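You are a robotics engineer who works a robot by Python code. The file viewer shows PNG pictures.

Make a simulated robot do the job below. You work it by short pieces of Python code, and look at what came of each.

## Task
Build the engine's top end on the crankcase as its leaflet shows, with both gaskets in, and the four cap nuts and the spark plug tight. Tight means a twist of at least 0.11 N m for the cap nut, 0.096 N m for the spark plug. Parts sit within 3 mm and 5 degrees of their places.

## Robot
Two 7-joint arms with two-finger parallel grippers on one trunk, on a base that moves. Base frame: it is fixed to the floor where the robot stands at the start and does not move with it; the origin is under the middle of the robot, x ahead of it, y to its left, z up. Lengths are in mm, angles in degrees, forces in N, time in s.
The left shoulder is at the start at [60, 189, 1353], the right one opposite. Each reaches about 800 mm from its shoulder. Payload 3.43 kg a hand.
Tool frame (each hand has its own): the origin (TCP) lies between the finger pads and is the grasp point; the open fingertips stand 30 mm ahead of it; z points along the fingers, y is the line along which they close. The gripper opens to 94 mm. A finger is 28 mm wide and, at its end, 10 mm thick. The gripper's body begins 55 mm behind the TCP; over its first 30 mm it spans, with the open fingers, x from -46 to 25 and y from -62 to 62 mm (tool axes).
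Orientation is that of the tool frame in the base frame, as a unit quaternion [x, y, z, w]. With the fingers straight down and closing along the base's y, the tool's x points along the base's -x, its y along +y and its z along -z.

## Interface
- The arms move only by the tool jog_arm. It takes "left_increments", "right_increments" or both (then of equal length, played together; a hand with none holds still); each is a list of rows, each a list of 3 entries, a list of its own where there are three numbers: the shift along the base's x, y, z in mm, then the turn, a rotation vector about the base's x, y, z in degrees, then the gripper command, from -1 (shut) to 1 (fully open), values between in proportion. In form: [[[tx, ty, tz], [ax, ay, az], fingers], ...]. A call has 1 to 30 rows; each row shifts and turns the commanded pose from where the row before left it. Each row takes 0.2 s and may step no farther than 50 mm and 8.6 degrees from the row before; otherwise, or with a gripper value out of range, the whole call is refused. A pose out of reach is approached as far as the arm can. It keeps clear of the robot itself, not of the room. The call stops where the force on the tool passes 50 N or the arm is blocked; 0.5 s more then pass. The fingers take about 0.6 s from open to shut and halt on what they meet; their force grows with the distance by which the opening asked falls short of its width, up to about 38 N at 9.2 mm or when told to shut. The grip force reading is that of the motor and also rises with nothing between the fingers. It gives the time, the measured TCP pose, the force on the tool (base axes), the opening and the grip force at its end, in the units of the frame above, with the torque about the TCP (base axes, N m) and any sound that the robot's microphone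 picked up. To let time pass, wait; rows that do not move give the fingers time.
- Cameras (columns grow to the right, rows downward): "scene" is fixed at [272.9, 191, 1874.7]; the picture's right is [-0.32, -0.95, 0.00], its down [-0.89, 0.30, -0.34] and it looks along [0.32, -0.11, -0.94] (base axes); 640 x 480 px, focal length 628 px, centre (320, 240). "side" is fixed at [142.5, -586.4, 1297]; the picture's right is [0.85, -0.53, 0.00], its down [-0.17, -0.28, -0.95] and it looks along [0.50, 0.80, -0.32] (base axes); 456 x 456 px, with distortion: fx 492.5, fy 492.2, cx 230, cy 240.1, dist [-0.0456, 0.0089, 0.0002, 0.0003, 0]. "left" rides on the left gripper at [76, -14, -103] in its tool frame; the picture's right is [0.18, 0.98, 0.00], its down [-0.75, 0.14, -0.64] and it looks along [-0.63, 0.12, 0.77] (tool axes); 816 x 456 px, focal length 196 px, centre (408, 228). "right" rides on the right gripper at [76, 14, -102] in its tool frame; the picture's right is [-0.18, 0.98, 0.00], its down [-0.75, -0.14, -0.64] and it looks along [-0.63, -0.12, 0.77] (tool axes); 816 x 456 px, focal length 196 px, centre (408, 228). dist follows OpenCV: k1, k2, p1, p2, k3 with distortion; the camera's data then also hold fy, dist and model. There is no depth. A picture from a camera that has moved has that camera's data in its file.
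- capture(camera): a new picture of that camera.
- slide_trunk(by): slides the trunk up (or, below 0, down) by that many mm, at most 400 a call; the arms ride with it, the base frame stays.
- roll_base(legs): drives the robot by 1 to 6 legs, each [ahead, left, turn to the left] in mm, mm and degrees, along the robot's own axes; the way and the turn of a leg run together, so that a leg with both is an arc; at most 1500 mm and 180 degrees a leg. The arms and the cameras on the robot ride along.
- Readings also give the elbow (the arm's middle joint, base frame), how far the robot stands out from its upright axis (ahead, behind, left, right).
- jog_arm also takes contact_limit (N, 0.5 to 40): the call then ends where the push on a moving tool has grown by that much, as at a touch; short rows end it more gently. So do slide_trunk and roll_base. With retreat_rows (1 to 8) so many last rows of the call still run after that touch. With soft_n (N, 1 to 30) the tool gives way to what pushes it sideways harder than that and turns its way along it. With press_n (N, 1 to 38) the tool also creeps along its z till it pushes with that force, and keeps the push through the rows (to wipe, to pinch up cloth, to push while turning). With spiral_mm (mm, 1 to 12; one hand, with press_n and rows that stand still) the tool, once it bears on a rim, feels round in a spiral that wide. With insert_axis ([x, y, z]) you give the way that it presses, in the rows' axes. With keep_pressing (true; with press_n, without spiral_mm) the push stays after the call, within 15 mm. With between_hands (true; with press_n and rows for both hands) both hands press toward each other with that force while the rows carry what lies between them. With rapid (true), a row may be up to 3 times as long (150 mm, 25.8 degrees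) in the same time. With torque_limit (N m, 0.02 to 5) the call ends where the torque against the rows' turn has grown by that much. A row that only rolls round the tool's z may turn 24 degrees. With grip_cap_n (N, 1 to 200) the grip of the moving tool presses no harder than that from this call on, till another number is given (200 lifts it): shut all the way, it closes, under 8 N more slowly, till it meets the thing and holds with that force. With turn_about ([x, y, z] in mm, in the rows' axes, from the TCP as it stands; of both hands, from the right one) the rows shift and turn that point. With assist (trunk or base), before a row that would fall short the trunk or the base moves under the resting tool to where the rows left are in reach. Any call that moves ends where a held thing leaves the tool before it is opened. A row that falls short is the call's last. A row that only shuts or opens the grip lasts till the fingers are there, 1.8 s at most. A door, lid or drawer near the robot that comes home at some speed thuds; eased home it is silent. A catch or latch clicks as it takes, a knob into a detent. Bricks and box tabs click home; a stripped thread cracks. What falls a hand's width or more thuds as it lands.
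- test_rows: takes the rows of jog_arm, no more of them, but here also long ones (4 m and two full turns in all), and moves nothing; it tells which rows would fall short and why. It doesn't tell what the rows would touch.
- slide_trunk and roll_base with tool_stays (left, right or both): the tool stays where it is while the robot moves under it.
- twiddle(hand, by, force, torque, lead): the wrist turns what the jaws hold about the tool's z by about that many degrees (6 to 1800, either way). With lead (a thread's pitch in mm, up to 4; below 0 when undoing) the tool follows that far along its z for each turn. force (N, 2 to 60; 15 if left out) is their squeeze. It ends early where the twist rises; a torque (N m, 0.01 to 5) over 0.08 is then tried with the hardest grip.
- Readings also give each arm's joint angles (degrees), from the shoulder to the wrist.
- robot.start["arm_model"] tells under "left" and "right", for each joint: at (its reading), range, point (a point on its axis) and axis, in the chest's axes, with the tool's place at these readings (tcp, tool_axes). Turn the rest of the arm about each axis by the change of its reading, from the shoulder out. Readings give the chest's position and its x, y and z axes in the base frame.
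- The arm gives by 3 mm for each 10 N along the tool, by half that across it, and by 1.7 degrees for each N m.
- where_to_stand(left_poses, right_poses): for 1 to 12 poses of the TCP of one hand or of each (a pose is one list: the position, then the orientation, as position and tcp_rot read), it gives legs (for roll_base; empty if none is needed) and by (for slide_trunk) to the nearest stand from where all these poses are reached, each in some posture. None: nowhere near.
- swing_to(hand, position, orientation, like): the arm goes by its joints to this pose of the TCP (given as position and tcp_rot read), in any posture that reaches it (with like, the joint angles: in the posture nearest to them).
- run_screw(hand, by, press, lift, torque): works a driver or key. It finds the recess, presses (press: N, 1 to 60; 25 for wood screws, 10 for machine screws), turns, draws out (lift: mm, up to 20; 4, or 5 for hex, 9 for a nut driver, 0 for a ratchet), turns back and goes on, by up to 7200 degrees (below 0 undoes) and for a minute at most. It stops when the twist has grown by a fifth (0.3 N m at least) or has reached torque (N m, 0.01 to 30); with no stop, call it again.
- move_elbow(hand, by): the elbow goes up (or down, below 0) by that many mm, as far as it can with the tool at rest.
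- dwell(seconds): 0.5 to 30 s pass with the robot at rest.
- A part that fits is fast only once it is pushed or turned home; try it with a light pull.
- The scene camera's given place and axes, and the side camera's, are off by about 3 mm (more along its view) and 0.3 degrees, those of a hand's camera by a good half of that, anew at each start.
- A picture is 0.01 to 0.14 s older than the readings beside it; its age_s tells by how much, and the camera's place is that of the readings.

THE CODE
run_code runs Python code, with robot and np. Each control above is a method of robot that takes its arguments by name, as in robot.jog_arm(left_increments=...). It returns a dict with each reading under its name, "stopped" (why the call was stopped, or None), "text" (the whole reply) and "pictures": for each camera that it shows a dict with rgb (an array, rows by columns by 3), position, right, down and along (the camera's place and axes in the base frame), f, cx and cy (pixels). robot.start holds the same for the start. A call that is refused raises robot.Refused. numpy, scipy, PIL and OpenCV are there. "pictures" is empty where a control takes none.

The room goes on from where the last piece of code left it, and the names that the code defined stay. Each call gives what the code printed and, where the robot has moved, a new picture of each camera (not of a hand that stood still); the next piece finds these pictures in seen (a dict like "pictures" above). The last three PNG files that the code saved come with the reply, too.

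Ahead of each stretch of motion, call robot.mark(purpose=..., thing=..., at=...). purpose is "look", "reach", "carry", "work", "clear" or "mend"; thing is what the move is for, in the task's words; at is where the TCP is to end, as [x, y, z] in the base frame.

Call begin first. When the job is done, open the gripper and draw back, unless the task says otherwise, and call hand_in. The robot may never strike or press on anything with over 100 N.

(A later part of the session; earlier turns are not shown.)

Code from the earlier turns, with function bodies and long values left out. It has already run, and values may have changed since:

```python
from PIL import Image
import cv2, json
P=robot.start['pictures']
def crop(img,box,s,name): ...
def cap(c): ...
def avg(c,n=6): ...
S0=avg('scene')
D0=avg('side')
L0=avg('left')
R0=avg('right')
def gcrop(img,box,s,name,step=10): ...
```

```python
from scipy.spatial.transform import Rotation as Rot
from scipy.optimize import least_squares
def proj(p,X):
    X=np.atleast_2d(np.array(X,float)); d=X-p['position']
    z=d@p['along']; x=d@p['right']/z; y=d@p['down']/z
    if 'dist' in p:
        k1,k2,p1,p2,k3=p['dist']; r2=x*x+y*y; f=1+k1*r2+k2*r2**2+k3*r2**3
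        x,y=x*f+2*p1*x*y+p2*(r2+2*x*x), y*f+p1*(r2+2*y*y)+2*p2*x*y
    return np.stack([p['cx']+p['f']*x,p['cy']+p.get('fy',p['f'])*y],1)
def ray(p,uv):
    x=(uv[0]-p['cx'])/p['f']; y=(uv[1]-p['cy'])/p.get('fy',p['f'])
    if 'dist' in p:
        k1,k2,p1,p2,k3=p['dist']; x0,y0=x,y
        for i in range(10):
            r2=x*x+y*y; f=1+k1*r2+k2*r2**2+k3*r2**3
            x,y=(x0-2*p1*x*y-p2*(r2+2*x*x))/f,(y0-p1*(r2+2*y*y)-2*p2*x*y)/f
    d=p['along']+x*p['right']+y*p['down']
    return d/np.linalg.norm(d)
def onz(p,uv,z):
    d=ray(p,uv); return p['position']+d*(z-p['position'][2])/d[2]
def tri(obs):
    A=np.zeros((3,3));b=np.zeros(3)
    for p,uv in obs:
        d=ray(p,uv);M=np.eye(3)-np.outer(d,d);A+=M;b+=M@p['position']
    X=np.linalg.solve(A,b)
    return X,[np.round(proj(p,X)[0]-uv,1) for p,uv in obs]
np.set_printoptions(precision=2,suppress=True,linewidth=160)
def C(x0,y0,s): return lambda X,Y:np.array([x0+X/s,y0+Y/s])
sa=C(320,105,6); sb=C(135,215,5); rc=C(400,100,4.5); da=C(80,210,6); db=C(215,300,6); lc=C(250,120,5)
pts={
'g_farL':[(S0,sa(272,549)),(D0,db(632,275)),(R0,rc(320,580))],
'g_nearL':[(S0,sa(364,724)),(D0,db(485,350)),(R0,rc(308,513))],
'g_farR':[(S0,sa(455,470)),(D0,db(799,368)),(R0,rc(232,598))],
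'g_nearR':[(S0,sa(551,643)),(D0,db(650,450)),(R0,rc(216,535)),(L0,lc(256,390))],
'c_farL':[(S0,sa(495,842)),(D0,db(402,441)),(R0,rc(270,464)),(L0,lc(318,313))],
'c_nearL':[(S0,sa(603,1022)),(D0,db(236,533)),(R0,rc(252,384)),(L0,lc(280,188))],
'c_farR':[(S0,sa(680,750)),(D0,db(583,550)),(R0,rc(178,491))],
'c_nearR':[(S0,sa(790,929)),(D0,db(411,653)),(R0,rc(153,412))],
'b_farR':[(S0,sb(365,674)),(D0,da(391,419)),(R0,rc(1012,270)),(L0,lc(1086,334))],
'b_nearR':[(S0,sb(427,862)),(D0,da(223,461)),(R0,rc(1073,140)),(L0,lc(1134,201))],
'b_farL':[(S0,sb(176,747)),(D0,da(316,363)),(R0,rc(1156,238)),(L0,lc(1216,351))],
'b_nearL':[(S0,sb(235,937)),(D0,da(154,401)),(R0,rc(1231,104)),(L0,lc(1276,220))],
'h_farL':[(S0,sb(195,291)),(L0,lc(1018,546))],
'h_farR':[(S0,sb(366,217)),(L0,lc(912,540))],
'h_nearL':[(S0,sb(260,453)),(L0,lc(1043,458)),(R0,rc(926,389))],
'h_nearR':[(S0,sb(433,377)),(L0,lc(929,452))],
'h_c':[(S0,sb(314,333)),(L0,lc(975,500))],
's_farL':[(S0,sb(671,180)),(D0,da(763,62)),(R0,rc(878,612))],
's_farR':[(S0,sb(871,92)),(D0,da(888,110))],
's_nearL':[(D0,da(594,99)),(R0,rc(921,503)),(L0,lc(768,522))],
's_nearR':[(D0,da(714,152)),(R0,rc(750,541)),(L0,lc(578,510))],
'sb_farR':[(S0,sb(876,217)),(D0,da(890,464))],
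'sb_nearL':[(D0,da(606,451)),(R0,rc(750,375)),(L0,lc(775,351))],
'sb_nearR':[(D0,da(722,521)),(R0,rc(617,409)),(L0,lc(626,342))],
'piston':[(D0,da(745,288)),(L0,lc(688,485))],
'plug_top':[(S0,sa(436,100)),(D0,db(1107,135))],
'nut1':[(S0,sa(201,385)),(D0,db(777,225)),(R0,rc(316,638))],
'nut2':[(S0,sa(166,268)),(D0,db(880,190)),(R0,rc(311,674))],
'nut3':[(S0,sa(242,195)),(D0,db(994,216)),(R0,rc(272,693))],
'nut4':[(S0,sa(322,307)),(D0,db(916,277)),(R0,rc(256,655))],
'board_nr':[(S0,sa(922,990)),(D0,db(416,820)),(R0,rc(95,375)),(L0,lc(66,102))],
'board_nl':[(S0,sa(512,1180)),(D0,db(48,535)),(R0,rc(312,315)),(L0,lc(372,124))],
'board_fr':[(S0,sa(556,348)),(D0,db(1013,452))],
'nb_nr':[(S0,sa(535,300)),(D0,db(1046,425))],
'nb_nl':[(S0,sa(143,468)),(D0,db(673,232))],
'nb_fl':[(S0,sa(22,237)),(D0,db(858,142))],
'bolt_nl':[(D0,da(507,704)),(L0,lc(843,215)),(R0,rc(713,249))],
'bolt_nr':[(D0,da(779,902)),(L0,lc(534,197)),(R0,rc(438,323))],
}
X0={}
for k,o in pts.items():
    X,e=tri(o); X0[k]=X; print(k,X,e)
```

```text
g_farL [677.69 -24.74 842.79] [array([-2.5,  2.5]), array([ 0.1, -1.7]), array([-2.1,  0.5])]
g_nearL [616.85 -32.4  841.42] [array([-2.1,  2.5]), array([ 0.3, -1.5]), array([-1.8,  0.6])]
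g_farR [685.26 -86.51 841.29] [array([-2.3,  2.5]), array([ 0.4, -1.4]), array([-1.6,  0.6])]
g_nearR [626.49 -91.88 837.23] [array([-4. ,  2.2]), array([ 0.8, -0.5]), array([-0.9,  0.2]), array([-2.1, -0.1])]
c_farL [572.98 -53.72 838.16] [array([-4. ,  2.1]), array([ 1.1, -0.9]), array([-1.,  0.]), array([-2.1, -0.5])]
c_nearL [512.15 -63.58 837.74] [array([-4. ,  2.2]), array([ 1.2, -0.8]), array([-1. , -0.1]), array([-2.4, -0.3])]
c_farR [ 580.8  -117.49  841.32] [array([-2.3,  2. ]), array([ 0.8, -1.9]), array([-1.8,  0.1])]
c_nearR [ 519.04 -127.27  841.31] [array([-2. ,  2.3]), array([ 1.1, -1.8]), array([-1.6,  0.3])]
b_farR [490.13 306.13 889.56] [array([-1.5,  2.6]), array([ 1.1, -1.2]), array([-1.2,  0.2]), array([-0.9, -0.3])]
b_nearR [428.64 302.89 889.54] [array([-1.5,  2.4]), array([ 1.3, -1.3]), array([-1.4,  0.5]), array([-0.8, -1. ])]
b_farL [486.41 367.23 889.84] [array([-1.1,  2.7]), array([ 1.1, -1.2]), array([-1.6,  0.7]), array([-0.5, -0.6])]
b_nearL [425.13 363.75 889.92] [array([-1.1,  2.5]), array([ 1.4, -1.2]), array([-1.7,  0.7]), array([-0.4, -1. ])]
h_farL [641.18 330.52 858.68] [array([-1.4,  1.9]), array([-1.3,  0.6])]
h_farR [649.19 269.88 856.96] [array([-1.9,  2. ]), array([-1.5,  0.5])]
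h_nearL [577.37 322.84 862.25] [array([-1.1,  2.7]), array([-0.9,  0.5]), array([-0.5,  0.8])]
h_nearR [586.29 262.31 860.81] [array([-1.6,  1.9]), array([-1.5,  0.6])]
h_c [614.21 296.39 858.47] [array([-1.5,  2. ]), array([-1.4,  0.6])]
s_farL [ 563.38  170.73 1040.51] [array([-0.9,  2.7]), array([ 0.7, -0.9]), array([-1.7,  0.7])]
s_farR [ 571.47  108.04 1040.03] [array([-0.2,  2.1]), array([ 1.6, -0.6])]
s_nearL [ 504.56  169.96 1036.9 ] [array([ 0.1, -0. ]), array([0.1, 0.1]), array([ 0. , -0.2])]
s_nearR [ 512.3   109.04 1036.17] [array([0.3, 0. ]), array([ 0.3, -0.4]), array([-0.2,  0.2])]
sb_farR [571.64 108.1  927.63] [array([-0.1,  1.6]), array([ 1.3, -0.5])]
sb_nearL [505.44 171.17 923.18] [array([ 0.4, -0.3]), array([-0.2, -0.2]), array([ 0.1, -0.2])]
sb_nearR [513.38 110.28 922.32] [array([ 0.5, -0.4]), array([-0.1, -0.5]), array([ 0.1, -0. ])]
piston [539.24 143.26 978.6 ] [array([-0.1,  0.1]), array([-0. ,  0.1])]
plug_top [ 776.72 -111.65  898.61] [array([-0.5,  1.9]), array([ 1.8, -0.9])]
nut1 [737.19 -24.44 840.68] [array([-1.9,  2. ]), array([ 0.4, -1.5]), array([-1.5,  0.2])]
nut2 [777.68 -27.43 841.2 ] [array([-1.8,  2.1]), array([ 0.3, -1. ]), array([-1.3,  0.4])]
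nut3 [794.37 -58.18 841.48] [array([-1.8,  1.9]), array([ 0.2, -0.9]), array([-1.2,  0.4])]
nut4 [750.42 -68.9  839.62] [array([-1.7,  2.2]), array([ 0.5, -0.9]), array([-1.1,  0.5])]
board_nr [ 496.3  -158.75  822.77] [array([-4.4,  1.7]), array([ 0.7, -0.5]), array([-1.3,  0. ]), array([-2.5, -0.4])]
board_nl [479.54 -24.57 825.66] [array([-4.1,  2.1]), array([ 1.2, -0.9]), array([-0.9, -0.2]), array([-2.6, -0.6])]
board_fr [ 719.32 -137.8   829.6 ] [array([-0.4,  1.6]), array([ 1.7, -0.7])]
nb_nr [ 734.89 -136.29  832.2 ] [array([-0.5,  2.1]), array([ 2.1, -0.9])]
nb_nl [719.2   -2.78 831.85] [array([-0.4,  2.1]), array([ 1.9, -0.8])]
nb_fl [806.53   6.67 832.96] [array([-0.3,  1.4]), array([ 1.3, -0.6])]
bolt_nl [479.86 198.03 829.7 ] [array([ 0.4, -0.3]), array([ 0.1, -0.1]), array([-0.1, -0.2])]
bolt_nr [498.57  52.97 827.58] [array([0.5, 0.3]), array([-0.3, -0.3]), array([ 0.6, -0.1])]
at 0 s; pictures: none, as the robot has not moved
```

```python
S0['cam']='scene';D0['cam']='side';L0['cam']='left';R0['cam']='right'
CAL={c:np.zeros(6) for c in['scene','side','left','right']}
def corr(p,cal=None):
    cal=CAL if cal is None else cal
    c=cal[p['cam']]
    M=np.stack([p['right'],p['down'],p['along']],1)
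    U,_,Vt=np.linalg.svd(M);M=U@Vt
    q=dict(p); q['position']=p['position']+M@c[:3]
    M2=M@Rot.from_rotvec(np.radians(c[3:])).as_matrix()
    q['right'],q['down'],q['along']=M2.T
    return q
SIG={'scene':[2.5,2.5,4,.3,.3,.3],'side':[2.5,2.5,4,.3,.3,.3],'left':[1.5,1.5,2,.17,.17,.17],'right':[1.5,1.5,2,.17,.17,.17]}
def bundle(pts,extra=None,sig=0.35,verbose=True):
    global CAL
    keys=list(pts); cams=list(CAL)
    x0=np.concatenate([CAL[c] for c in cams]+[tri([(corr(p),uv) for p,uv in pts[k]])[0] for k in keys])
    def un(x): return {c:x[6*i:6*i+6] for i,c in enumerate(cams)},{k:x[24+3*i:27+3*i] for i,k in enumerate(keys)}
    def f(x):
        cal,X=un(x); r=[cal[c]/SIG[c] for c in cams]; cache={}
        for k in keys:
            for o in pts[k]:
                p,uv=o[:2]
                if id(p) not in cache: cache[id(p)]=corr(p,cal)
                r.append((proj(cache[id(p)],X[k])[0]-uv)/sig)
        if extra: r.append(np.array(extra(X)))
        return np.concatenate(r)
    s=least_squares(f,x0,loss='soft_l1',f_scale=2.0)
    cal,X=un(s.x); CAL=cal
    if verbose:
        for c in cams: print(c,cal[c])
        for k in keys: print(k,X[k],[(p['cam'][:2],np.round(proj(corr(p),X[k])[0]-uv,1).tolist()) for p,uv in pts[k]])
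    return X
def flat(X):
    r=[]
    for g in(['g_farL','g_nearL','g_farR','g_nearR'],['c_farL','c_nearL','c_farR','c_nearR'],['b_farL','b_nearL','b_farR','b_nearR'],['h_farL','h_nearL','h_farR','h_nearR','h_c'],['s_farL','s_nearL','s_farR','s_nearR'],['sb_nearL','sb_farR','sb_nearR'],['nut1','nut2','nut3','nut4'],['board_nr','board_nl','board_fr']):
        z=np.array([X[k][2] for k in g]); r+=list((z-z.mean())/0.3)
    for k in['nearL','farR','nearR']: r+=list((X['s_'+k]-X['sb_'+k])[:2]/0.4)
    return r
X1=bundle(pts,flat)
for g in 'gcbhs':
    a=[X1[g+'_'+k] for k in['nearR','farR','farL','nearL']]
    print(g,np.mean(a,0),[round(np.linalg.norm(a[i]-a[i-1]),1) for i in range(4)],np.degrees(np.arctan2(*((a[1]-a[0]+a[2]-a[3])[[1,0]]))),np.degrees(np.arctan2(*((a[3]-a[0]+a[2]-a[1])[[1,0]])))-90)
```

```text
scene [-2.56  1.14 -0.86 -0.1  -0.34 -0.01]
side [ 1.78  0.13  2.97 -0.26  0.14  0.02]
left [-0.38  0.04 -2.82 -0.01 -0.04 -0.06]
right [-0.34 -0.37  1.47  0.04 -0.3  -0.01]
g_farL [685.09 -22.36 831.38] [('sc', [-0.4, 0.1]), ('si', [-0.0, 0.1]), ('ri', [-0.8, 0.1])]
g_nearL [623.07 -29.77 831.25] [('sc', [-0.0, 0.1]), ('si', [-0.1, -0.1]), ('ri', [-0.4, 0.3])]
g_farR [692.01 -84.53 831.29] [('sc', [-0.1, 0.2]), ('si', [0.0, -0.0]), ('ri', [-0.2, 0.2])]
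g_nearR [629.88 -91.91 831.3 ] [('sc', [0.0, 0.0]), ('si', [0.1, -0.1]), ('ri', [0.1, 0.1]), ('le', [0.0, -0.2])]
c_farL [576.12 -53.42 831.63] [('sc', [-0.0, 0.0]), ('si', [0.3, -0.2]), ('ri', [0.1, -0.1]), ('le', [0.1, -0.4])]
c_nearL [514.69 -63.38 831.64] [('sc', [0.0, 0.1]), ('si', [0.1, -0.0]), ('ri', [0.0, -0.2]), ('le', [0.0, 0.1])]
c_farR [ 585.8  -115.67  831.57] [('sc', [0.0, 0.0]), ('si', [0.1, -0.2]), ('ri', [-0.1, -0.3])]
c_nearR [ 523.58 -125.15  831.64] [('sc', [0.0, 0.2]), ('si', [0.2, 0.0]), ('ri', [0.2, -0.0])]
b_farR [495.48 313.32 878.16] [('sc', [0.1, -0.0]), ('si', [0.2, -0.1]), ('ri', [0.0, -0.3]), ('le', [0.1, 0.1])]
b_nearR [432.74 310.07 878.2 ] [('sc', [0.0, -0.0]), ('si', [0.1, -0.0]), ('ri', [-0.1, -0.1]), ('le', [0.2, 0.0])]
b_farL [491.89 375.98 878.14] [('sc', [0.0, 0.1]), ('si', [0.1, -0.2]), ('ri', [-0.1, 0.2]), ('le', [0.1, -0.2])]
b_nearL [429.37 372.5  878.18] [('sc', [-0.0, 0.0]), ('si', [0.0, -0.1]), ('ri', [-0.1, -0.0]), ('le', [0.1, 0.0])]
h_farL [648.06 338.94 846.21] [('sc', [-0.0, -0.0]), ('le', [0.0, -0.0])]
h_farR [655.33 276.52 846.21] [('sc', [-0.0, 0.0]), ('le', [-0.0, 0.0])]
h_nearL [585.62 331.79 846.22] [('sc', [-0.0, 0.1]), ('le', [0.1, 0.1]), ('ri', [-0.1, 0.1])]
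h_nearR [592.97 269.49 846.21] [('sc', [0.0, -0.0]), ('le', [0.1, -0.0])]
h_c [620.57 303.97 846.2 ] [('sc', [0.0, 0.1]), ('le', [-0.0, 0.1])]
s_farL [ 569.64  176.55 1031.85] [('sc', [-0.1, -0.0]), ('si', [-0.1, -0.0]), ('ri', [-0.1, 0.0])]
s_farR [ 577.06  114.7  1031.85] [('sc', [-0.2, 0.0]), ('si', [0.1, 0.0])]
s_nearL [ 508.66  170.04 1031.8 ] [('si', [-0.1, 0.0]), ('ri', [0.1, 0.5]), ('le', [0.1, -0.3])]
s_nearR [ 515.73  107.83 1031.83] [('si', [0.1, 0.0]), ('ri', [0.2, -0.0]), ('le', [0.2, -0.0])]
sb_farR [577.12 114.87 918.12] [('sc', [0.2, -0.2]), ('si', [-0.2, 0.2])]
sb_nearL [508.61 170.16 918.05] [('si', [-0.1, -0.1]), ('ri', [-0.1, 0.1]), ('le', [-0.2, 0.1])]
sb_nearR [515.75 108.04 918.08] [('si', [0.1, -0.2]), ('ri', [-0.2, -0.3]), ('le', [-0.2, -0.0])]
piston [543.25 142.32 973.79] [('si', [-0.1, 0.1]), ('le', [-0.0, 0.1])]
plug_top [ 784.58 -106.81  888.44] [('sc', [-0.0, 0.1]), ('si', [0.1, -0.0])]
nut1 [744.71 -21.54 829.84] [('sc', [0.1, -0.2]), ('si', [-0.1, -0.2]), ('ri', [-0.0, -0.3])]
nut2 [786.19 -24.38 829.93] [('sc', [0.0, -0.2]), ('si', [-0.1, 0.2]), ('ri', [0.2, -0.0])]
nut3 [803.18 -55.43 829.99] [('sc', [-0.0, -0.3]), ('si', [-0.2, 0.5]), ('ri', [0.3, -0.0])]
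nut4 [757.86 -66.24 829.82] [('sc', [0.3, -0.1]), ('si', [-0.1, -0.0]), ('ri', [0.5, 0.2])]
board_nr [ 498.08 -159.27  818.44] [('sc', [0.1, -0.4]), ('si', [-0.5, -0.1]), ('ri', [-0.3, 0.0]), ('le', [-0.0, 0.2])]
board_nl [482.12 -23.95 818.65] [('sc', [-0.3, -0.0]), ('si', [0.1, 0.3]), ('ri', [0.1, -0.3]), ('le', [-0.2, 0.0])]
board_fr [ 726.83 -132.92  818.53] [('sc', [0.0, -0.1]), ('si', [-0.1, 0.0])]
nb_nr [ 742.51 -131.37  821.03] [('sc', [-0.1, 0.4]), ('si', [0.3, -0.1])]
nb_nl [726.89   3.51 820.44] [('sc', [-0.1, 0.4]), ('si', [0.4, -0.2])]
nb_fl [815.42  13.05 821.13] [('sc', [0.1, -0.3]), ('si', [-0.3, 0.1])]
bolt_nl [482.78 197.33 823.83] [('si', [-0.2, 0.2]), ('le', [-0.2, 0.4]), ('ri', [0.1, -0.0])]
bolt_nr [500.43  50.59 824.27] [('si', [-0.1, 0.3]), ('le', [-0.4, 0.1]), ('ri', [0.8, 0.2])]
g [657.51 -57.14 831.3 ] [np.float64(62.5), np.float64(62.6), np.float64(62.6), np.float64(62.5)] 6.794497878374246 6.302347925256981
c [550.05 -89.4  831.62] [np.float64(62.4), np.float64(62.9), np.float64(63.0), np.float64(62.2)] 8.928949918339594 8.51876502138093
b [462.37 342.97 878.17] [np.float64(62.5), np.float64(62.8), np.float64(62.8), np.float64(62.6)] 3.071231204650766 3.1880863808971895
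h [620.49 304.19 846.21] [np.float64(62.7), np.float64(62.8), np.float64(62.8), np.float64(62.8)] 6.477665039832475 6.681174480610494
s [ 542.77  142.28 1031.83] [np.float64(62.6), np.float64(61.7), np.float64(62.3), np.float64(61.3)] 6.235811907435117 6.66178740263544
at 0 s; pictures: none, as the robot has not moved
```

```python
def ortho(p,c,ang,z,half=(60,80),s=6,name=None,grid=True):
    # image up = part +x (ahead), image left = part +y
    q=corr(p); a=np.radians(ang); ex=np.array([np.cos(a),np.sin(a),0]); ey=np.array([-np.sin(a),np.cos(a),0])
    H,W=int(2*half[0]*s),int(2*half[1]*s)
    xs=half[0]-(np.arange(H)+.5)/s; ys=half[1]-(np.arange(W)+.5)/s
    G=np.array([c[0],c[1],z])+xs[:,None,None]*ex+ys[None,:,None]*ey
    uv=proj(q,G.reshape(-1,3)).reshape(H,W,2)-0.5
    im=cv2.remap(p['rgb'],uv[...,0].astype(np.float32),uv[...,1].astype(np.float32),cv2.INTER_CUBIC)
    if grid:
        for x in range(-int(half[0]//10)*10,int(half[0])+1,10):
            Y=int((half[0]-x)*s); cv2.line(im,(0,Y),(10,Y),(255,255,0),1); cv2.putText(im,str(x),(12,Y+4),cv2.FONT_HERSHEY_SIMPLEX,0.35,(255,255,0),1)
            for y in range(-int(half[1]//10)*10,int(half[1])+1,10):
                X=int((half[1]-y)*s); cv2.circle(im,(X,Y),1,(0,255,255),-1)
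        for y in range(-int(half[1]//10)*10,int(half[1])+1,10):
            X=int((half[1]-y)*s); cv2.line(im,(X,0),(X,10),(255,255,0),1); cv2.putText(im,str(y),(X-10,22),cv2.FONT_HERSHEY_SIMPLEX,0.35,(255,255,0),1)
    if name: Image.fromarray(im).save(name)
    return im
a=ortho(S0,(657.5,-57.1),6.55,831.3,s=4.5); b=ortho(S0,(550.05,-89.4),8.7+180,831.6,s=4.5)
c=ortho(S0,(462.4,343),3.1+180,878.2,s=4.5); d=ortho(S0,(620.5,304.2),6.6-90,846.2,s=4.5)
Image.fromarray(np.vstack([np.hstack([a,b]),np.hstack([c,d])])).save('a.png')
a=ortho(L0,(542.8,142.3),6.4,918,half=(80,100),s=4); b=ortho(D0,(542.8,142.3),6.4,918,half=(80,100),s=4)
Image.fromarray(np.hstack([a,b])).save('b.png')
a=ortho(L0,(300,100),0,0,half=(500,600),s=0.6,grid=False);b=ortho(R0,(300,100),0,810,half=(500,600),s=0.6,grid=False)
Image.fromarray(np.hstack([a,b])).save('c.png')
print('table edge',[onz(corr(S0),uv,812) for uv in[(155,437),(275,383),(440,311),(499,278),(373,64)]])
print('base',[onz(corr(R0),uv,z) for uv in[(410,58),(440,56),(480,40)] for z in(200,300)])
print('leaflet',tri([(corr(S0),(294,30)),(corr(D0),(383.5,189))]),tri([(corr(S0),(23.5,133)),(corr(D0),(242,159.5))]),tri([(corr(S0),(332,184.5)),(corr(D0),(322.5,335))]))
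```

```text
table edge [array([400.6 , 439.15, 812.  ]), array([421.66, 229.59, 812.  ]), array([448.9 , -76.71, 812.  ]), array([ 471.3 , -197.36,  812.  ]), array([ 960.29, -139.15,  812.  ])]
base [array([ 215.35, -136.57,  200.  ]), array([ 217.27, -137.25,  300.  ]), array([233.23,  -7.92, 200.  ]), array([233.57, -20.  , 300.  ]), array([214.25, 159.66, 200.  ]), array([216.28, 132.73, 300.  ])]
leaflet (array([ 881.43,   39.32, 1080.85]), [array([-0.2,  0.7]), array([ 0.5, -0.3])]) (array([ 835.26,  462.39, 1078.73]), [array([-0.1,  1.1]), array([ 0.6, -0.3])]) (array([733.51,  24.17, 815.83]), [array([-0. ,  0.1]), array([ 0.1, -0. ])])
at 0 s; pictures: a.png, b.png, c.png
```

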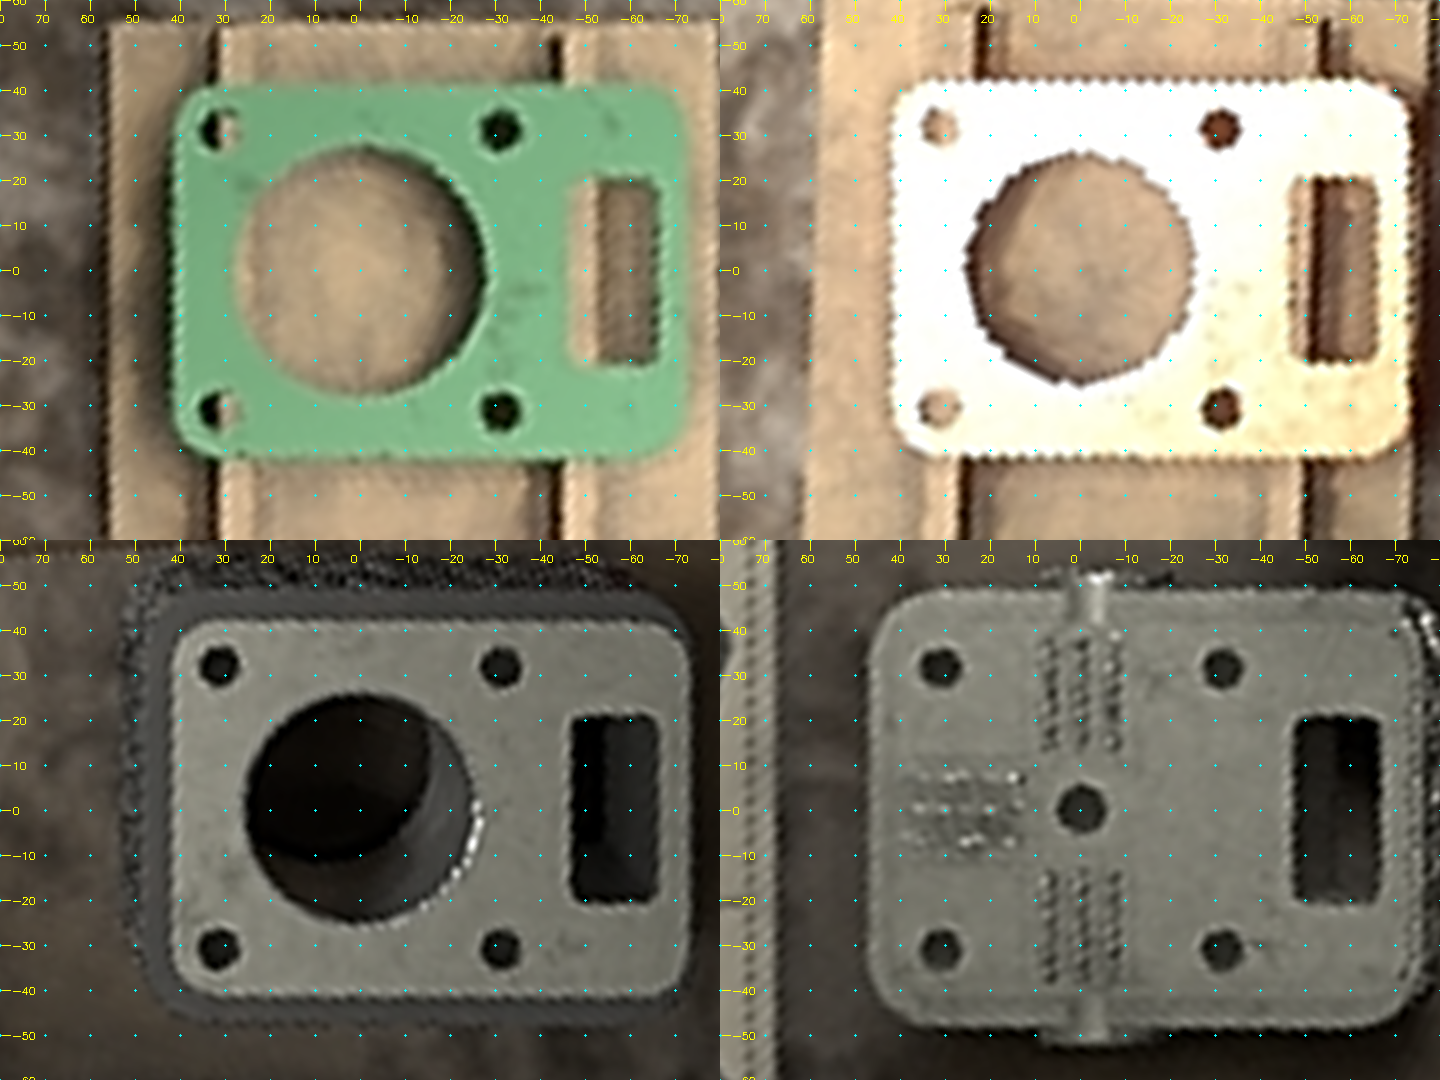

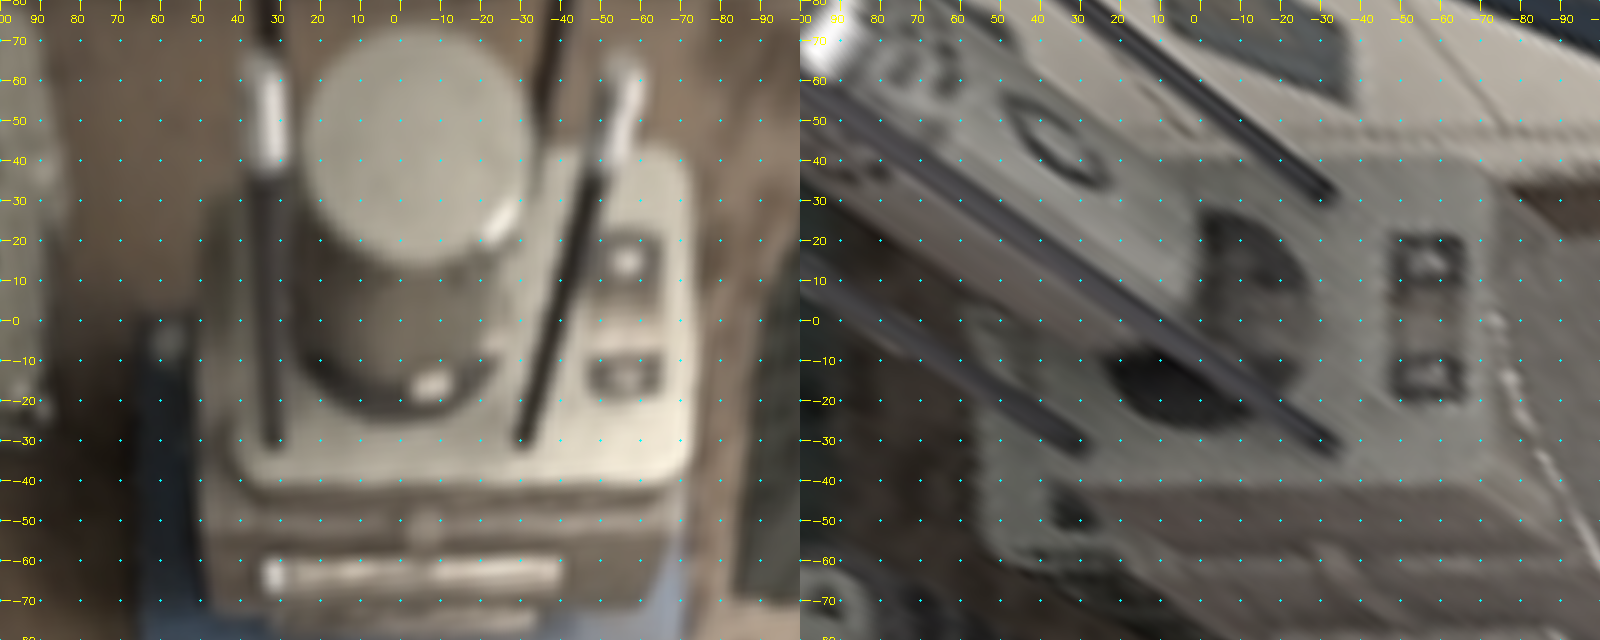

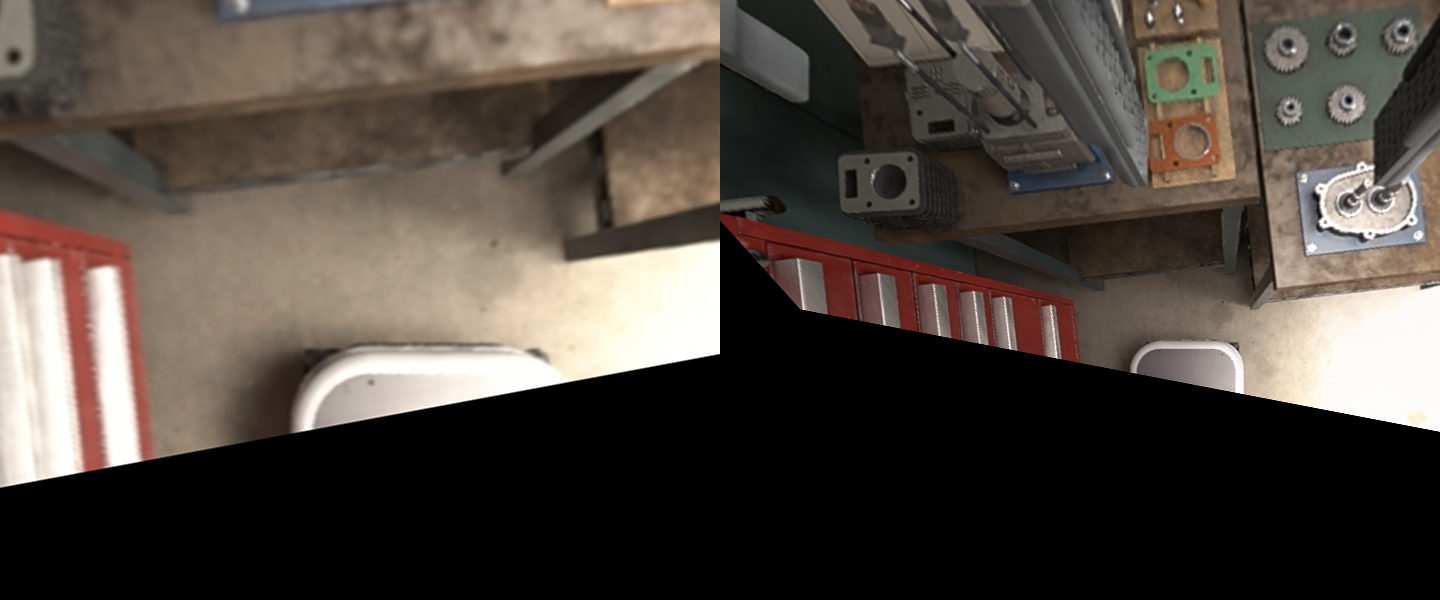

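```python
EZ=np.array([0,0,1.])
def frame(ang):
    a=np.radians(ang); return np.array([np.cos(a),np.sin(a),0]),np.array([-np.sin(a),np.cos(a),0])
def ori(yaw,tilt=0):
    # yaw about base z from the default fingers-down pose; tilt>0 points the fingers toward the camera side (+x tool)
    return Rot.from_euler('z',yaw,degrees=True)*Rot.from_quat([0,1,0,0])*Rot.from_euler('y',tilt,degrees=True)
def pose(p,R): return [float(v) for v in p]+[float(v) for v in R.as_quat()]
print(ori(-83.6,30).as_matrix())
ex,ey=frame(6.4); E=np.array([542.8,142.3,0])
Rp=[pose([657.5,-57.1,857]-41*ey,ori(-83.5,30)),pose(E+[0,0,1080]-41*ey,ori(-83.6,30)),pose(E+[0,0,945]-41*ey,ori(-83.6,30)),
    pose([550,-75,857],ori(98.7)),pose(E+[0,0,1080]-15*ey,ori(-83.6)),
    pose([803,-55,853],ori(0)),pose([786,-24,853],ori(0)),pose([785,-107,870],ori(0)),pose([570,176,1045],ori(0)),pose([509,170,1045],ori(0)),pose([543,142,1120],ori(0))]
Lp=[pose([462,355,895],ori(93)),pose(E+[0,0,1140]-12*ey,ori(-83.6)),pose(E+[0,0,1005]-12*ey,ori(-83.6)),pose([605,302,865],ori(6.6)),pose(E+[0,0,1110]-15*ey,ori(96.4))]
r=robot.where_to_stand(left_poses=Lp,right_poses=Rp); print(r)
AM=robot.start['arm_model']
def fk(h,q,chest=np.array([0.6,0.6,1353.3]),Rc=np.eye(3),allp=False):
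    m=AM[h]; R=np.eye(3); t=np.zeros(3); P=[]
    for a,p,q0,qq in zip(m['axis'],m['point'],m['at'],q):
        a=np.array(a);a=a/np.linalg.norm(a);p=np.array(p)
        P.append(R@p+t)
        Ri=Rot.from_rotvec(a*np.radians(qq-q0)).as_matrix()
        t=R@(p-Ri@p)+t; R=R@Ri
    pos=chest+Rc@(R@np.array(m['tcp'])+t); M=Rc@R@np.array(m['tool_axes']).T
    if allp: return pos,M,[chest+Rc@p for p in P]
    return pos,M
def ik(h,ps,chest,q0=None,Rc=np.eye(3)):
    m=AM[h]; rg=np.array(m['range']); q0=np.array(m['at'] if q0 is None else q0,float)
    Rt=Rot.from_quat(ps[3:])
    def f(q):
        p,M=fk(h,q,chest,Rc); return np.r_[p-ps[:3],np.degrees((Rot.from_matrix(M)*Rt.inv()).as_rotvec())*3,(q-q0)*0.003]
    s=least_squares(f,np.clip(q0,rg[:,0]+.1,rg[:,1]-.1),bounds=(rg[:,0],rg[:,1]))
    return s.x,np.linalg.norm(s.fun[:6])
for ch in([200,20,1353],[200,20,1270],[220,20,1300]):
    print(ch)
    for h,PP in(('right',Rp),('left',Lp)):
        for ps in PP:
            q,e=ik(h,ps,np.array(ch,float)); print(h,np.round(ps[:3]),q.round(0),round(e,1))
```

```text
[[-0.1   0.99 -0.06]
 [ 0.86  0.11  0.5 ]
 [ 0.5   0.   -0.87]]
{'stopped': None, 'text': 'legs: [[150.0, 0.0, 0.0], [0.0, 0.0, 30.0]]\nby: -100.0', 'legs': [[150.0, 0.0, 0.0], [0.0, 0.0, 30.0]], 'by': -100.0, 'pictures': {}}
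[200, 20, 1353]
right [662. -98. 857.] [ 4. 92. 10. 63. 56. 36. 28.] 0.0
right [ 547.  102. 1080.] [-29.  32.  37.  97.  87.  27.  29.] 0.0
right [547. 102. 945.] [-29.  55.  44.  75. 102.  28.  12.] 0.0
right [550. -75. 857.] [-18.  74.  26.  86.  -0.  -7. -81.] 0.0
right [ 544.  127. 1080.] [-46.  45.  15.  96.   0.  25. 130.] 0.0
right [803. -55. 853.] [-12. 119. -12.  20.   0.  48.  12.] 25.2
right [786. -24. 853.] [-15. 119. -12.  20.   0.  49.  15.] 19.4
right [ 785. -107.  870.] [ -7. 118. -12.  20.   0.  54.   7.] 3.4
right [ 570.  176. 1045.] [-48.  59.   9.  81.   0.  31.  48.] 0.0
right [ 509.  170. 1045.] [-54.  52.  14.  91.   0.  23.  53.] 0.0
right [ 543.  142. 1120.] [-48.  41.  12.  96.   0.  31.  47.] 0.0
left [462. 355. 895.] [ 36.  59.  42.  93.   0. -15.  57.] 0.0
left [ 544.  130. 1140.] [-15.  17.  27. 118.   0.  17. -68.] 0.0
left [ 544.  130. 1005.] [-15.  39.  38. 103. -37.  -0. -31.] 0.0
left [605. 302. 865.] [15. 74. 25. 76. -0.  4. -8.] 0.0
left [ 544.  127. 1110.] [-16.  22.  30. 116.   0.  12. 112.] 0.0
[200, 20, 1270]
right [662. -98. 857.] [ 4. 73. 15. 76. 57. 36. 26.] 0.0
right [ 547.  102. 1080.] [-29.  25.  23. 110.  72.  29.  46.] 0.0
right [547. 102. 945.] [-29.  39.  43.  88.  94.  28.  21.] 0.0
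right [550. -75. 857.] [-18.  56.  30.  98.  -0.  -4. -81.] 0.0
right [ 544.  127. 1080.] [-46.  35.  11.  99.   0.  35. 130.] 0.0
right [803. -55. 853.] [-12. 106. -12.  31.   0.  55.  12.] 2.8
right [786. -24. 853.] [-15. 101.  -7.  35.   0.  52.  15.] 0.0
right [ 785. -107.  870.] [-7. 89. -2. 50.  0. 43.  7.] 0.0
right [ 570.  176. 1045.] [-48.  48.   8.  86.   0.  39.  48.] 0.0
right [ 509.  170. 1045.] [-54.  40.  12.  96.   0.  32.  53.] 0.0
right [ 543.  142. 1120.] [-48.  32.   8.  97.   0.  42.  47.] 0.0
left [462. 355. 895.] [ 36.  41.  43. 106.   0. -10.  57.] 0.0
left [ 544.  130. 1140.] [-15.   7.  20. 121.   0.  33. -68.] 0.0
left [ 544.  130. 1005.] [-15.  25.  32. 114.   0.   9. -68.] 0.0
left [605. 302. 865.] [15. 57. 28. 88. -0.  6. -8.] 0.0
left [ 544.  127. 1110.] [-16.  11.  22. 120.   0.  27. 112.] 0.0
[220, 20, 1300]
right [662. -98. 857.] [ 4. 76. 18. 75. 62. 34. 20.] 0.0
right [ 547.  102. 1080.] [-31.  23.  34. 106.  83.  27.  36.] 0.0
right [547. 102. 945.] [-31.  40.  51.  83. 103.  28.  14.] 0.0
right [550. -75. 857.] [-19.  61.  32.  96.  -0.  -9. -79.] 0.0
right [ 544.  127. 1080.] [-48.  36.  14. 101.   0.  29. 132.] 0.0
right [803. -55. 853.] [-12. 105.  -8.  32.   0.  51.  12.] 0.0
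right [786. -24. 853.] [-16. 100.  -5.  40.   0.  45.  16.] 0.0
right [ 785. -107.  870.] [-7. 90.  0. 53.  0. 38.  7.] 0.0
right [ 570.  176. 1045.] [-50.  49.  10.  88.   0.  33.  50.] 0.0
right [ 509.  170. 1045.] [-56.  42.  14.  97.   0.  26.  56.] 0.0
right [ 543.  142. 1120.] [-50.  33.  11. 100.   0.  36.  50.] 0.0
left [462. 355. 895.] [ 39.  46.  46. 103.   0. -15.  54.] 0.0
left [ 544.  130. 1140.] [-16.   8.  23. 124.   0.  25. -67.] 0.0
left [ 544.  130. 1005.] [-16.  33.  28. 119. -37.  -0. -31.] 0.0
left [605. 302. 865.] [16. 65. 22. 92. -7.  0. -3.] 0.0
left [ 544.  127. 1110.] [-17.  12.  26. 123.   0.  19. 113.] 0.0
at 0 s; pictures: scene, side
```

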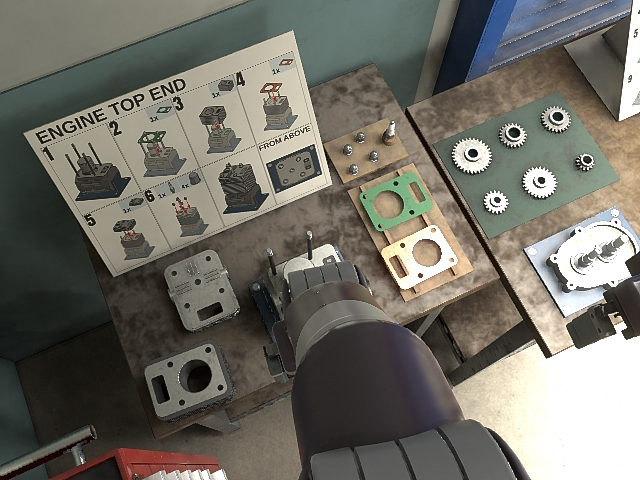

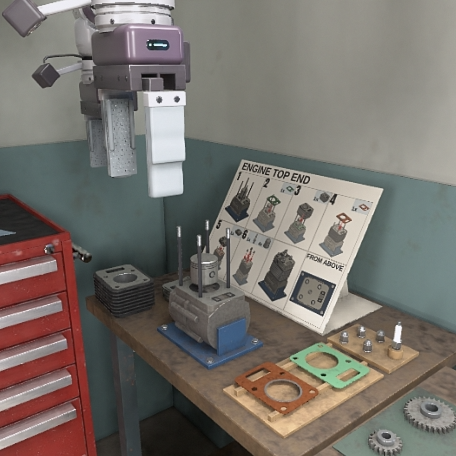

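```python
def drawpts(p,im,Xs,box,s,col=(255,0,0),lines=False):
    uv=(proj(corr(p),Xs)-box[:2])*s
    for i,u in enumerate(uv):
        cv2.circle(im,(int(u[0]),int(u[1])),2,col,-1)
        if lines: cv2.line(im,tuple(int(v) for v in uv[i-1]),tuple(int(v) for v in u),col,1)
def zoom(p,box,s): 
    x0,y0,x1,y1=box; return cv2.resize(p['rgb'][y0:y1,x0:x1],None,fx=s,fy=s,interpolation=cv2.INTER_CUBIC).copy()
box=(0,0,220,210);s=5
im=zoom(D0,box,s)
T=np.array(robot.start['right_position']);Rr=Rot.from_quat(robot.start['right_tcp_rot'])
for z in(-55,-85):
    drawpts(D0,im,T+Rr.apply([[-46,-62,z],[25,-62,z],[25,62,z],[-46,62,z]]),np.array(box),s,lines=True)
for sg in(1,-1):
    drawpts(D0,im,T+Rr.apply([[-14,47*sg,30],[14,47*sg,30],[14,57*sg,30],[-14,57*sg,30]]),np.array(box),s,(0,255,0),lines=True)
drawpts(D0,im,T+Rr.apply([[76,14,-102],[0,0,0],[0,0,-135]]),np.array(box),s,(0,0,255))
Image.fromarray(im).save('a.png')
```

```text
at 0 s; pictures: a.png
```

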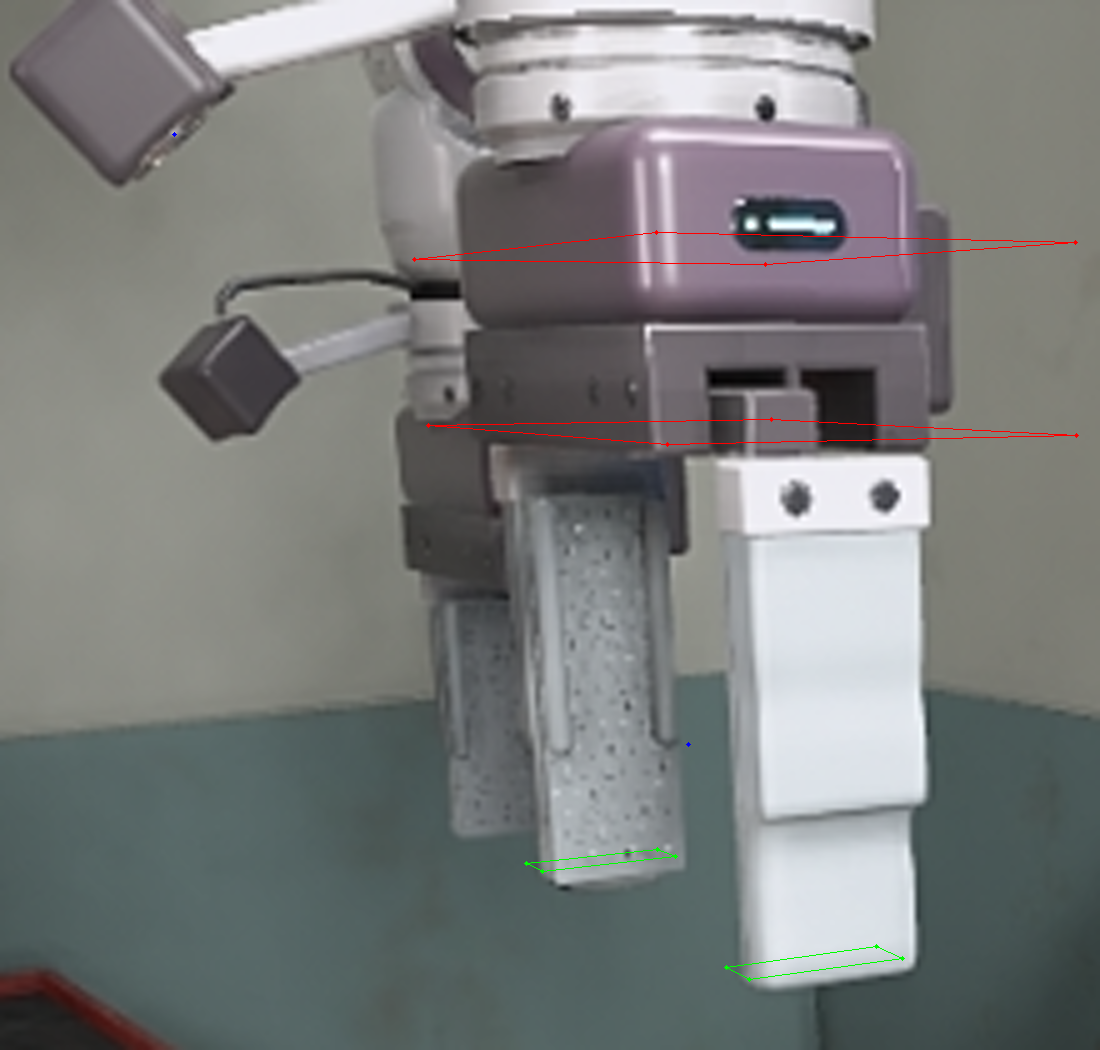

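```python
st=dict(robot.start)
GRIP={'left':1.0,'right':1.0}
def upd(r):
    for k,v in r.items():
        if k not in('pictures','text'): st[k]=v
    return r
def cur(h): return np.array(st[h+'_position'],float),Rot.from_quat(st[h+'_tcp_rot'])
def rep(r=None,hs=('left','right')):
    if r is not None: print('stopped:',r.get('stopped'), '| sound:',{k:v for k,v in r.items() if 'sound' in k})
    for h in hs:
        p,R=cur(h); z=R.apply([0,0,1]); y=R.apply([0,1,0])
        print(h,p,'yaw %.2f'%(np.degrees(np.arctan2(-y[0],y[1]))),'z',np.round(z,4).tolist(),'F',st[h+'_wrist_force'],'T',st[h+'_ft_torque'],'gap',st[h+'_finger_gap'],st[h+'_finger_force'],'q',st[h+'_joint angles'])
def capc(c,n=4):
    p=avg(c,n); p['cam']=c
    for h in('left','right'): p[h+'_pose']=cur(h)
    return p
robot.mark(purpose='reach',thing='green base gasket',at=[662,-98,900])
r=upd(robot.roll_base(legs=[[215,20,0]])); print(r['text'])
```

```text
time_s: 2.3
left_position: [604.4, 174.9, 1179.5]
left_tcp_rot: [0.0, 1.0, 0.0, -0.001]
left_wrist_force: [0.2, -0.2, 0.4]
left_ft_torque: [-0.03, 0.02, -0.02]
left_finger_gap: 93.8
left_finger_force: 0.1
left_joint angles: [-6.0, 16.1, 21.7, 114.4, 0.1, 27.8, 6.0]
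left_elbow: [447.5, 190.4, 1610.1]
right_position: [533.2, -137.6, 1226.4]
right_tcp_rot: [0.0, 1.0, 0.0, -0.002]
right_wrist_force: [0.3, 0.0, 0.4]
right_ft_torque: [-0.01, 0.0, 0.01]
right_finger_gap: 94.2
right_finger_force: 0.0
right_joint angles: [-6.9, 2.5, 15.7, 132.2, 0.0, 29.6, 6.9]
right_elbow: [367.9, -158.7, 1650.9]
trunk travel left (down, up): [-925.0, 65.0]
robot x, y, heading: [217.6, 23.6, 0.0]
stands out: [433.0, 249.0, 261.0, 262.0]
chest position: [222.9, 20.0, 1353.1]
chest axes: [[1.0, 0.0, -0.0028], [0.0, 1.0, -0.0001], [0.0028, 0.0001, 1.0]]
at 2 s; pictures: scene, right, left, side
```

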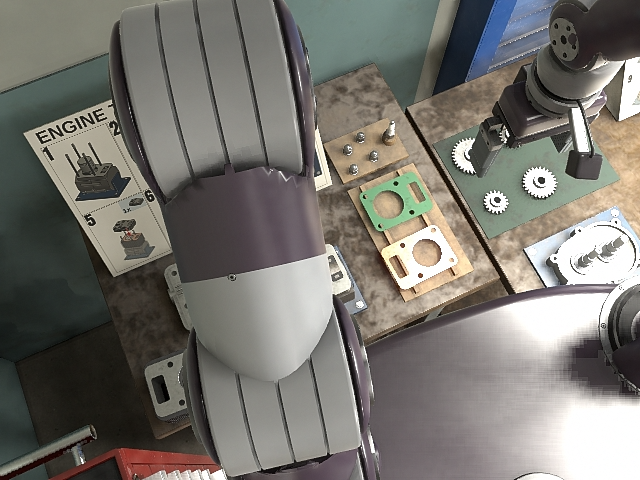

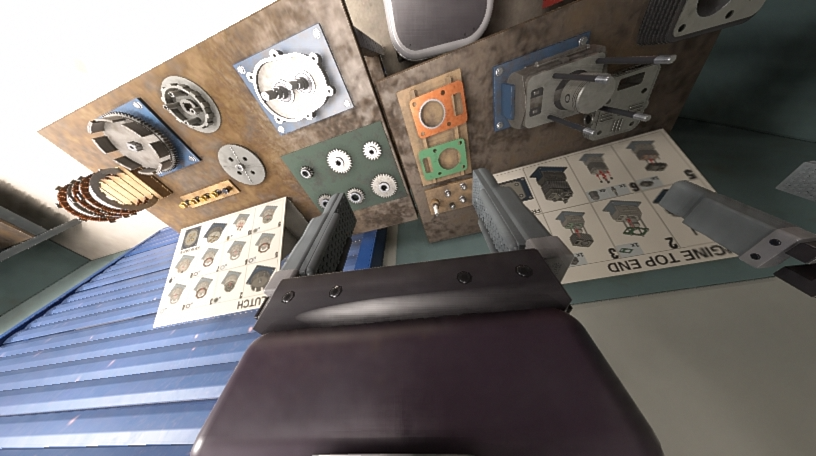

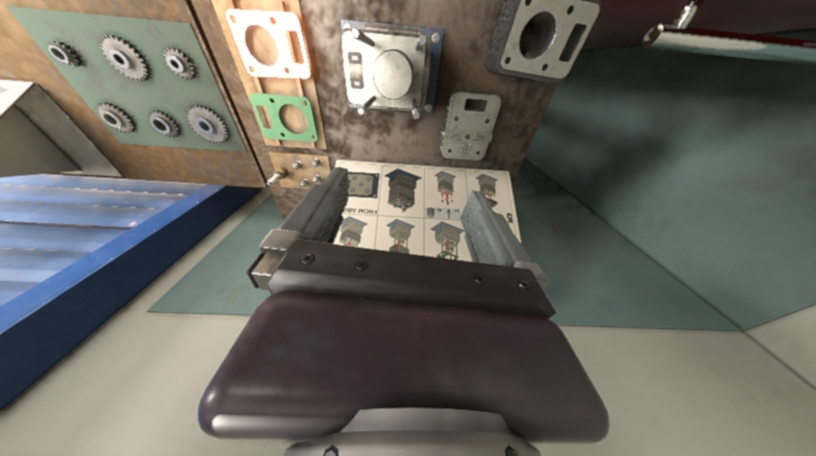

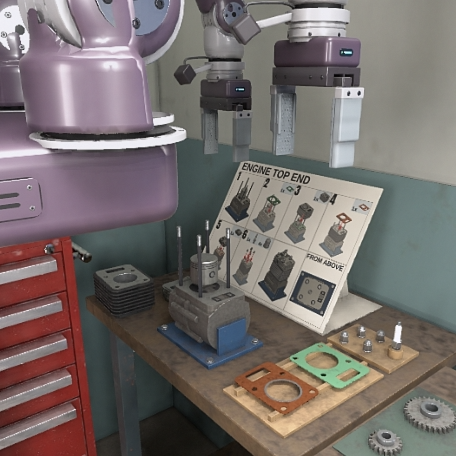

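```python
L1=capc('left');R1=capc('right');D1=capc('side');S1=capc('scene')
def sample(p,G):
    sh=G.shape[:-1]; uv=proj(corr(p),G.reshape(-1,3))-0.5
    from scipy.ndimage import map_coordinates
    return np.stack([map_coordinates(p['rgb'][...,c].astype(float),[uv[:,1],uv[:,0]],order=1,mode='nearest') for c in range(3)],-1).reshape(*sh,3)
def circfit(p,X,r,A=None,B=None,span=3.0,it=3,n=36,free_r=True):
    # fit a circle edge lying in the plane (A,B) near X; returns centre on the plane, radius, rms
    A=np.array([1.,0,0]) if A is None else A; B=np.array([0,1.,0]) if B is None else B
    X=np.array(X,float); th=np.arange(n)*2*np.pi/n; N=np.cos(th)[:,None]*A+np.sin(th)[:,None]*B
    from scipy.ndimage import gaussian_filter1d
    for i in range(it):
        ds=np.linspace(-span,span,41)
        v=sample(p,X+N[:,None,:]*(r+ds)[None,:,None])
        g=np.linalg.norm(np.gradient(gaussian_filter1d(v,1.5,axis=1),axis=1),axis=2)
        w=np.clip(g-0.5*g.max(1,keepdims=True),0,None)
        d=(w*ds).sum(1)/(w.sum(1)+1e-9)
        s=least_squares(lambda x:x[0]*np.cos(th)+x[1]*np.sin(th)+(x[2] if free_r else 0*x[2])-d,[0,0,0],loss='soft_l1',f_scale=0.3)
        X=X+s.x[0]*A+s.x[1]*B; r=r+s.x[2]
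    return X,r,np.sqrt(np.mean(s.fun**2))
def addholes(p,keys,X,r=4.7,show=None,maxrms=0.6):
    tiles=[]
    for k in keys:
        Xc,rr,e=circfit(p,X[k],r)
        uv=proj(corr(p),Xc)[0]
        ok=e<maxrms and abs(rr-r)<1.0 and 3<uv[0]<p['rgb'].shape[1]-3 and 3<uv[1]<p['rgb'].shape[0]-3
        print(k,(Xc-X[k])[:2],round(rr,2),round(e,2),ok)
        if ok: pts[k]=[o for o in pts[k] if o[0] is not p]+[(p,uv)]
H4=lambda g:[g+'_'+k for k in['nearR','farR','farL','nearL']]
print('R1');addholes(R1,H4('g')+H4('c'),X1)
print('L1');addholes(L1,H4('g')+H4('b')+H4('h')+['h_c'],X1)
gcrop(L1['rgb'],(320,5,510,170),7,'a.png')
gcrop(R1['rgb'],(480,20,690,150),7,'b.png')
gcrop(D1['rgb'],(170,50,390,190),6,'c.png')
```

```text
R1
g_nearR [ 0.05 -0.86] 3.93 0.54 True
g_farR [ 0.08 -0.98] 3.81 0.37 True
g_farL [-0.5   0.64] 3.17 0.55 False
g_nearL [-0.43  1.44] 2.96 0.54 False
c_nearR [ 0.16 -0.74] 4.46 0.32 True
c_farR [ 0.3  -0.59] 4.64 0.37 True
c_farL [ 0.32 -0.89] 4.44 0.2 True
c_nearL [-0.38 -0.1 ] 4.31 0.25 True
L1
g_nearR [-1.09 -1.29] 3.43 0.16 False
g_farR [-1.02 -1.26] 3.32 0.14 False
g_farL [-1.9   0.75] 2.69 0.37 False
g_nearL [-1.82  1.02] 2.85 0.84 False
b_nearR [-3.01 -1.36] 4.47 0.56 False
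b_farR [-2.6 -0.8] 3.87 0.12 True
b_farL [-2.34 -0.84] 3.87 0.15 True
b_nearL [-2.37 -0.78] 3.99 0.15 True
h_nearR [-2.64 -1.04] 3.96 0.14 True
h_farR [-2.42 -0.81] 3.41 0.15 False
h_farL [-2.37 -0.94] 3.5 0.15 False
h_nearL [-2.35 -0.91] 3.93 0.16 True
h_c [-2.54 -0.89] 4.73 0.22 True
at 2 s; pictures: a.png, b.png, c.png
```

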